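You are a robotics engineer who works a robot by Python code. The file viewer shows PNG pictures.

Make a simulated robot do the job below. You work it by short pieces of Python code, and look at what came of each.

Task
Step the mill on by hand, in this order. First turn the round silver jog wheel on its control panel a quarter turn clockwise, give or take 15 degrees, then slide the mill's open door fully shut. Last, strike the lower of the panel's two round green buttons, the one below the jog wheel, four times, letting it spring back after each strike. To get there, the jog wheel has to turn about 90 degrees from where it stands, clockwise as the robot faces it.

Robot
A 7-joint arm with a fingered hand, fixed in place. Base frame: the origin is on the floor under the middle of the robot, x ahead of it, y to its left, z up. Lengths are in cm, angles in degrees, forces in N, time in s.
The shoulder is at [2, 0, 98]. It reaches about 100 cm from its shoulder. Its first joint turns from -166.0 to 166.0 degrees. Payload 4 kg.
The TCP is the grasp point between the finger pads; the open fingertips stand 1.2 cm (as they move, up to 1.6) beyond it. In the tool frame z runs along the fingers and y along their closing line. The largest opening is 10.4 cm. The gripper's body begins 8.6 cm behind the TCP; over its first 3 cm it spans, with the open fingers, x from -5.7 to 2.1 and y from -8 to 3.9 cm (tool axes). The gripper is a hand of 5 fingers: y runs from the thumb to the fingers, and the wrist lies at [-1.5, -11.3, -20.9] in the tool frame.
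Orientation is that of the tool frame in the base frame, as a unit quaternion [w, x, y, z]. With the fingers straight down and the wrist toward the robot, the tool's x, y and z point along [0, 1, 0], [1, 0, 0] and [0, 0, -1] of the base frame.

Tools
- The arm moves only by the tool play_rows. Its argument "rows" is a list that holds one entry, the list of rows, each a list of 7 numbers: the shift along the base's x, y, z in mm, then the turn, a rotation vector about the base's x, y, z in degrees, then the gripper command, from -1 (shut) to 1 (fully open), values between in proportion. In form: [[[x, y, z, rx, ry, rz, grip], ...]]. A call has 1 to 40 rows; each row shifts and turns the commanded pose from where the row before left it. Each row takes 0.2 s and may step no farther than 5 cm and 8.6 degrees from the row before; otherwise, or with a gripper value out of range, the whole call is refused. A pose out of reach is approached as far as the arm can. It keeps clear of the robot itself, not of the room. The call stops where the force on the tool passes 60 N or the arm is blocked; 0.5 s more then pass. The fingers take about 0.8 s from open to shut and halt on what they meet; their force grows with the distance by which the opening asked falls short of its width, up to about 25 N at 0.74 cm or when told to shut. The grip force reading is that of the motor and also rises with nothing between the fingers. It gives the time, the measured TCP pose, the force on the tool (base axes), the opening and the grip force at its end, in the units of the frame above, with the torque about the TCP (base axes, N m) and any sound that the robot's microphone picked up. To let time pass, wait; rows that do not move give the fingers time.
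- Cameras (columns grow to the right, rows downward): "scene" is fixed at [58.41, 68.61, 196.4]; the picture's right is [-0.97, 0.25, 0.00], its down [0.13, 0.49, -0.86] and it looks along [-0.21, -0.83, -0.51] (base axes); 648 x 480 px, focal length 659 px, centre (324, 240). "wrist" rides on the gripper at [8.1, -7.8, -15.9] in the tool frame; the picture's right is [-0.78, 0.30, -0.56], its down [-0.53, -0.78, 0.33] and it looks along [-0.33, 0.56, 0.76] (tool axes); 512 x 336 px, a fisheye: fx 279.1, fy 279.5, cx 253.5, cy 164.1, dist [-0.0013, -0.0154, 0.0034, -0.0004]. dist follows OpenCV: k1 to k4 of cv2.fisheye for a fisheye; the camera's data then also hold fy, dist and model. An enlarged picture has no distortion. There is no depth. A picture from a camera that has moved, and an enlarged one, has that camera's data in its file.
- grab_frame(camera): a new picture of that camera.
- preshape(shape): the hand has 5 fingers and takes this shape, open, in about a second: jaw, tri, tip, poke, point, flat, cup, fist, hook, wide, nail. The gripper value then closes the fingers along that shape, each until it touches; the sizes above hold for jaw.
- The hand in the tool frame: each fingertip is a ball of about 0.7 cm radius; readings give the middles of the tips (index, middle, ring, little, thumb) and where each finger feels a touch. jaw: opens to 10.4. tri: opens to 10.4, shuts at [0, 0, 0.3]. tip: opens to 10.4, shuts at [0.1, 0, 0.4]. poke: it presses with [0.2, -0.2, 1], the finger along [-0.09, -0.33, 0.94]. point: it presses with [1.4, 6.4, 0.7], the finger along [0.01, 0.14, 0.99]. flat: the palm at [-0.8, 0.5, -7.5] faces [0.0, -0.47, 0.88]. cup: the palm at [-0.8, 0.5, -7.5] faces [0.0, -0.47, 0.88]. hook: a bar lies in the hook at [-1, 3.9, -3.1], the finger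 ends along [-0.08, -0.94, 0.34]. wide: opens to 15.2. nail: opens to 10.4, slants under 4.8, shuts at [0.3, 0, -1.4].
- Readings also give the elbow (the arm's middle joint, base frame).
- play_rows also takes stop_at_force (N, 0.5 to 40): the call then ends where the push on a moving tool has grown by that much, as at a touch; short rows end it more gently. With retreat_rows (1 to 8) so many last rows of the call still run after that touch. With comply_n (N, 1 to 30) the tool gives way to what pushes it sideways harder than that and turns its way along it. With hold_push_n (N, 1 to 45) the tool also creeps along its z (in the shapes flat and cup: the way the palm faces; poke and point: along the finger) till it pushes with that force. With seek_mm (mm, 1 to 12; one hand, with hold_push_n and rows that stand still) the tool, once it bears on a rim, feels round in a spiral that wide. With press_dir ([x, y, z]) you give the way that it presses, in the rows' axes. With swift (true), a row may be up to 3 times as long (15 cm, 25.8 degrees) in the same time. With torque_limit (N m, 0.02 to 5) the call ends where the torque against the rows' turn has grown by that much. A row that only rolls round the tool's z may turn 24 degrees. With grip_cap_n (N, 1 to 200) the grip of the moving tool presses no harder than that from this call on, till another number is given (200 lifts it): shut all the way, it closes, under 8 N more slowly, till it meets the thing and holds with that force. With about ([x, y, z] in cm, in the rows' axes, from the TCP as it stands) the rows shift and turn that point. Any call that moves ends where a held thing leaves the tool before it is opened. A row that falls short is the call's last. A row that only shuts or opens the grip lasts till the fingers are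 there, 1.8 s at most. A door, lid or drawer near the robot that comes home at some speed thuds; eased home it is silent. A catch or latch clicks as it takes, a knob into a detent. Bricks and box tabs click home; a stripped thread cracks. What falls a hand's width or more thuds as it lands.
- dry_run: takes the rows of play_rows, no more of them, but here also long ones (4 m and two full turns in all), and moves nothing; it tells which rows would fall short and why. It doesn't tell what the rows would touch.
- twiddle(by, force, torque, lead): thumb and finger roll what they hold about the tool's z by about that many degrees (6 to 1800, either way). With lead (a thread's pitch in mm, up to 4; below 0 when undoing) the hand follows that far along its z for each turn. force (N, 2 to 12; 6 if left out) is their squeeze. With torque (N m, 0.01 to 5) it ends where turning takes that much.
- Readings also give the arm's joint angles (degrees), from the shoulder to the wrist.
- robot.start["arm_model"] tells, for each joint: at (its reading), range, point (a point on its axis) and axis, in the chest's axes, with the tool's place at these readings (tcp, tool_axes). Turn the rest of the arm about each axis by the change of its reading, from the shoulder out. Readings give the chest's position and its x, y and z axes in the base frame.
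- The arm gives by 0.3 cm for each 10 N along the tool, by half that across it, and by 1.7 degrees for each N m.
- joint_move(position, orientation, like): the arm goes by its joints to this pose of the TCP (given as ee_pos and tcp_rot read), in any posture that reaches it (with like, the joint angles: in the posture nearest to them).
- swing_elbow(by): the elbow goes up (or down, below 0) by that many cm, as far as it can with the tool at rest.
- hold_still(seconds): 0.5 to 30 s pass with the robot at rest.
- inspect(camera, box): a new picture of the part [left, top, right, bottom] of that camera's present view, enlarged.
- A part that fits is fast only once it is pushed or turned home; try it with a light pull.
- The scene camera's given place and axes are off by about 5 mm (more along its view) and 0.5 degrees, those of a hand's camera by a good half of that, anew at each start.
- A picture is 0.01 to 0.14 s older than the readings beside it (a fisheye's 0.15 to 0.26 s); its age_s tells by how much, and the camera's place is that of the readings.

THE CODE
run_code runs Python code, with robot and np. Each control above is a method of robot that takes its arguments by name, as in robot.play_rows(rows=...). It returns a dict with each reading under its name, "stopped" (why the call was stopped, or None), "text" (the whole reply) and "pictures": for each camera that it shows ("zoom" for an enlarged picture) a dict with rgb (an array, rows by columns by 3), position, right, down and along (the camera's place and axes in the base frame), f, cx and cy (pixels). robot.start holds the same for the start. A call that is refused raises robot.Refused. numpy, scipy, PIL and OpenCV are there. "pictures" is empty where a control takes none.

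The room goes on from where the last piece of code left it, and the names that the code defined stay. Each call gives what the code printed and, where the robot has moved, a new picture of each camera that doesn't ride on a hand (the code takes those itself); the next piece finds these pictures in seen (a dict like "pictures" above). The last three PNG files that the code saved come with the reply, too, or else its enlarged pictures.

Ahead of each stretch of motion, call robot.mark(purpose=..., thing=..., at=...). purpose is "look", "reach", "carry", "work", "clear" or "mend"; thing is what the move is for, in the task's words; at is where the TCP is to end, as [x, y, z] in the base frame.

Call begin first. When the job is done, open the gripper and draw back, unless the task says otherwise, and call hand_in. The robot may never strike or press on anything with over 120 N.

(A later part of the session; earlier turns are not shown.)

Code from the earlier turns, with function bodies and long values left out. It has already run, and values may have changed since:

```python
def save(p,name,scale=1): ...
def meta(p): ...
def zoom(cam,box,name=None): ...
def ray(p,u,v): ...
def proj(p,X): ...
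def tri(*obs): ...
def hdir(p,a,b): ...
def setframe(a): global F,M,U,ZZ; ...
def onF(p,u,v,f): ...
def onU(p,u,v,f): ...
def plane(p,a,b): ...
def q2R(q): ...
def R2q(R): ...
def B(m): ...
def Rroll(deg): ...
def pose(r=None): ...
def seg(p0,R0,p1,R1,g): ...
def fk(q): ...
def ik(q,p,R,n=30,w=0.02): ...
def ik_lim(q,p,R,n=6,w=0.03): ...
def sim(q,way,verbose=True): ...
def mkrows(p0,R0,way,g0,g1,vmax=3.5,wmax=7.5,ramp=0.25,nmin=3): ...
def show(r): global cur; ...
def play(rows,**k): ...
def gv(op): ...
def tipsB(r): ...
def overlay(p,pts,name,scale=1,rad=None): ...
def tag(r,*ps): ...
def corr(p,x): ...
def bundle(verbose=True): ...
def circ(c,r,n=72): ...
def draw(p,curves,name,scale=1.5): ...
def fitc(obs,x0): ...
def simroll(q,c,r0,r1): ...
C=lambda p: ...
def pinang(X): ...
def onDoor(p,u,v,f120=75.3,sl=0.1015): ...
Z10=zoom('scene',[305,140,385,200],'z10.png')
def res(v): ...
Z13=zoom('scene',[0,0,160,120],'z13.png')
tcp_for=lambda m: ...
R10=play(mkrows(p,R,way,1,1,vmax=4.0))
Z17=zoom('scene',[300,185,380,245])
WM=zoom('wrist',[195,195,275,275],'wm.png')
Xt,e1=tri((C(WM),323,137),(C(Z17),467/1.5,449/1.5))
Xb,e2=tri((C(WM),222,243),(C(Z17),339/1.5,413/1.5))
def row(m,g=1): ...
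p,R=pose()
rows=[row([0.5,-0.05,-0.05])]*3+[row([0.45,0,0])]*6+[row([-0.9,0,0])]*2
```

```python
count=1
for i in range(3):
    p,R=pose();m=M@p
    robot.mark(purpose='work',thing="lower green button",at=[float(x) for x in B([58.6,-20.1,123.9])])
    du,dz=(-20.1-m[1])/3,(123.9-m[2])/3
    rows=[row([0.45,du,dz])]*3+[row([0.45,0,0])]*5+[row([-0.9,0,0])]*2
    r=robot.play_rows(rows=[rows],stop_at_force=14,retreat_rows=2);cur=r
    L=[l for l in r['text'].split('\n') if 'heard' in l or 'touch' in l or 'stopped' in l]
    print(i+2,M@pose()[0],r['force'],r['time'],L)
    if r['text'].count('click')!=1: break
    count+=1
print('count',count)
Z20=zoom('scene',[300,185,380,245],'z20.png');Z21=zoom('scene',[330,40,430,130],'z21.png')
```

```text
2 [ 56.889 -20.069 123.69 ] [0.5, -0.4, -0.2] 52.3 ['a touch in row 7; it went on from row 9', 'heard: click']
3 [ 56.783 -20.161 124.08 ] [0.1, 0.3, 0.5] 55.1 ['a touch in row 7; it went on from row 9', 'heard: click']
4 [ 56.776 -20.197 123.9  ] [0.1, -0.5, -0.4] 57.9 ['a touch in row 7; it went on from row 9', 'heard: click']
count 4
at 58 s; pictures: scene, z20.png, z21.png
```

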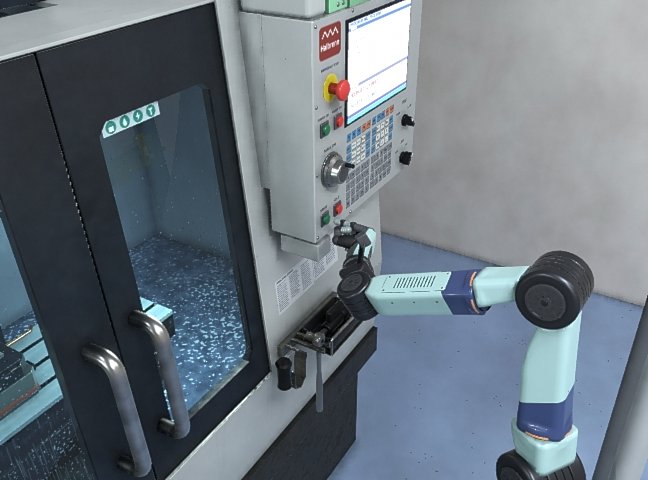

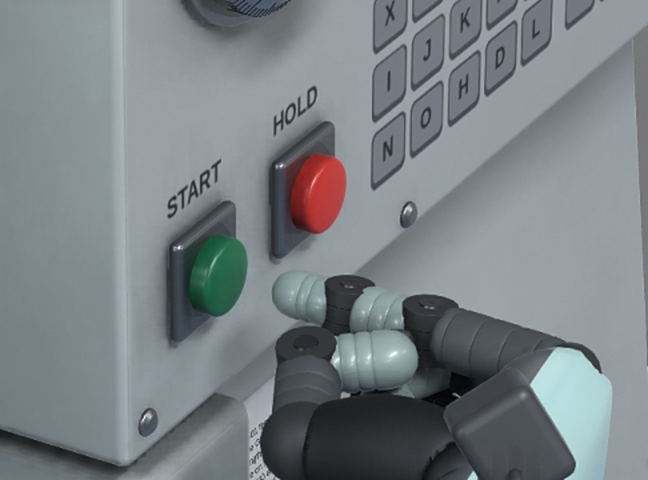

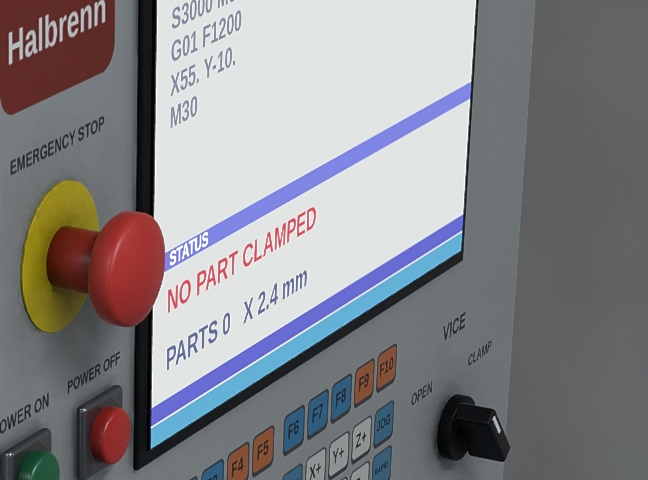

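```python
p,R=pose();end=B([42,-16,124])
robot.mark(purpose='clear',thing="lower green button",at=[float(x) for x in end])
rows=mkrows(p,R,[(end,R)],1,1,vmax=3.0);print(robot.dry_run(rows=[rows])['text'])
play(rows)
show(robot.preshape(shape='jaw'))
Z22=zoom('scene',[305,140,385,200],'z22.png');Z23=zoom('scene',[0,0,160,120],'z23.png');Z24=zoom('scene',[290,60,430,240],'z24.png')
print('door picture change',np.abs(Z23['rgb'].astype(int)-Z13['rgb']).mean(),'wheel picture change',np.abs(Z22['rgb'].astype(int)-Z10['rgb']).mean())
```

```text
every row is in reach
fingertips at the last pose, as now bent (base frame): [[18.3, -41.3, 124.2], [16.7, -36.7, 122.7], [16.7, -35.9, 121.0], [16.7, -35.4, 119.8], [16.8, -37.2, 124.2]]
stopped: None | t 59.7 | mach [ 42.207 -15.899 123.87 ] | F(mach) [-0.278 -1.274  0.2  ] | T [-0.007 -0.007  0.   ] | open 0.0 grip 0.1
time: 59.7
ee_pos: [18.44, -41.16, 123.87]
tcp_rot: [0.39, 0.567, -0.368, 0.626]
force: [-1.1, -0.7, 0.2]
torque: [-0.01, 0.0, 0.0]
opening: 0.0
gripper_force: 0.1
shape: poke
fingertips: [[0.1, 0.03, 0.26], [-0.9, -0.42, -4.63], [-2.48, -0.76, -5.47], [-3.63, -0.89, -6.07], [0.61, -0.36, -4.08]]
joint angles: [78.6, -18.6, 27.6, 127.2, 76.9, -51.4, 33.3]
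elbow: [-0.67, 11.92, 134.19]
joints allow a turn about the tool's z of: [90.0, -360.0]
chest position: [0.01, -0.02, 97.99]
chest axes: [[1.0, 0.0, 0.0], [0.0, 1.0, 0.0], [0.0, 0.0, 1.0]]
stopped: None | t 60.6 | mach [ 42.242 -15.92  123.88 ] | F(mach) [ 0.142 -0.141 -0.7  ] | T [-0.007  0.007  0.02 ] | open 9.76 grip 0.0
time: 60.6
ee_pos: [18.45, -41.2, 123.88]
tcp_rot: [0.39, 0.567, -0.367, 0.625]
force: [0.0, -0.2, -0.7]
torque: [0.0, 0.01, 0.02]
opening: 9.76
gripper_force: 0.0
shape: jaw
fingertips: [[0.38, 5.71, 0.27], [-1.17, 5.5, 0.55], [-2.85, 4.94, 0.15], [-4.3, 4.94, -1.56], [-0.07, -5.68, 0.18]]
joint angles: [78.7, -18.5, 27.7, 127.1, 76.9, -51.5, 33.3]
elbow: [-0.35, 11.94, 134.29]
chest position: [0.01, -0.02, 97.99]
chest axes: [[1.0, 0.0, 0.0], [0.0, 1.0, 0.0], [0.0, 0.0, 1.0]]
door picture change 0.9370863340192044 wheel picture change 1.2610093021262003
at 61 s; pictures: scene, z22.png, z23.png, z24.png
```

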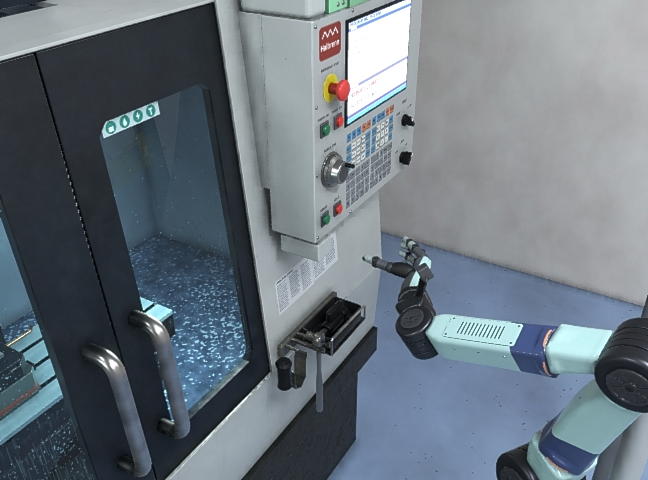

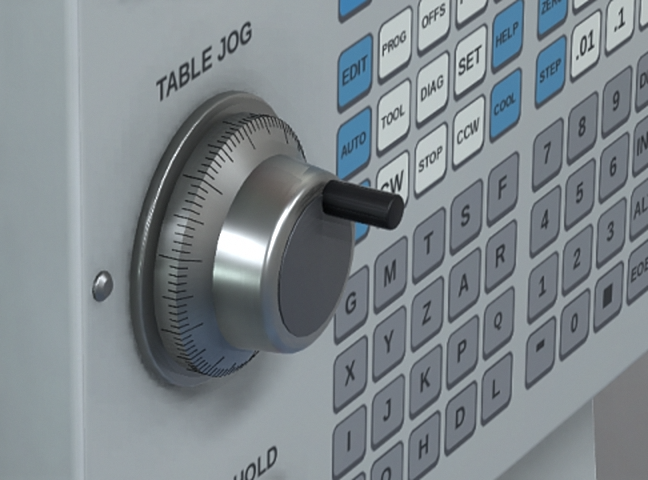

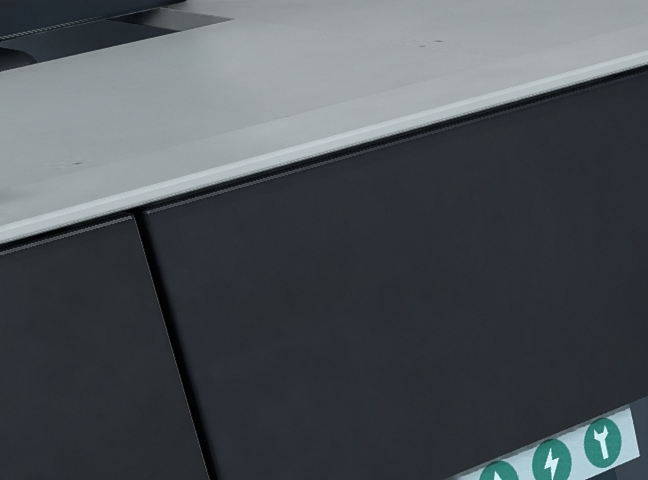

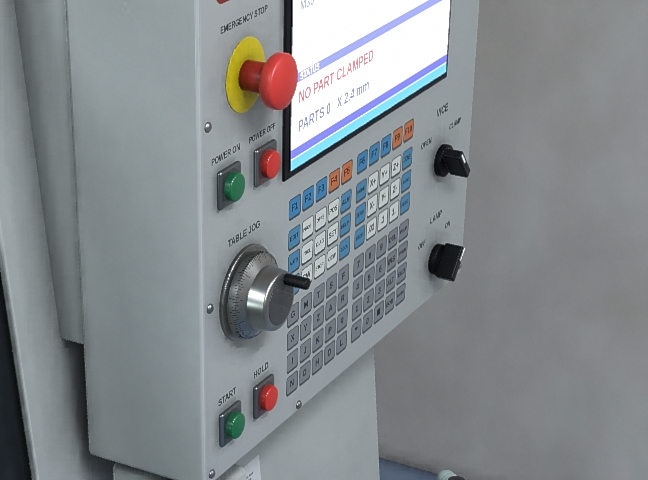

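Request:
hand_in()

```text
Handed in.
```

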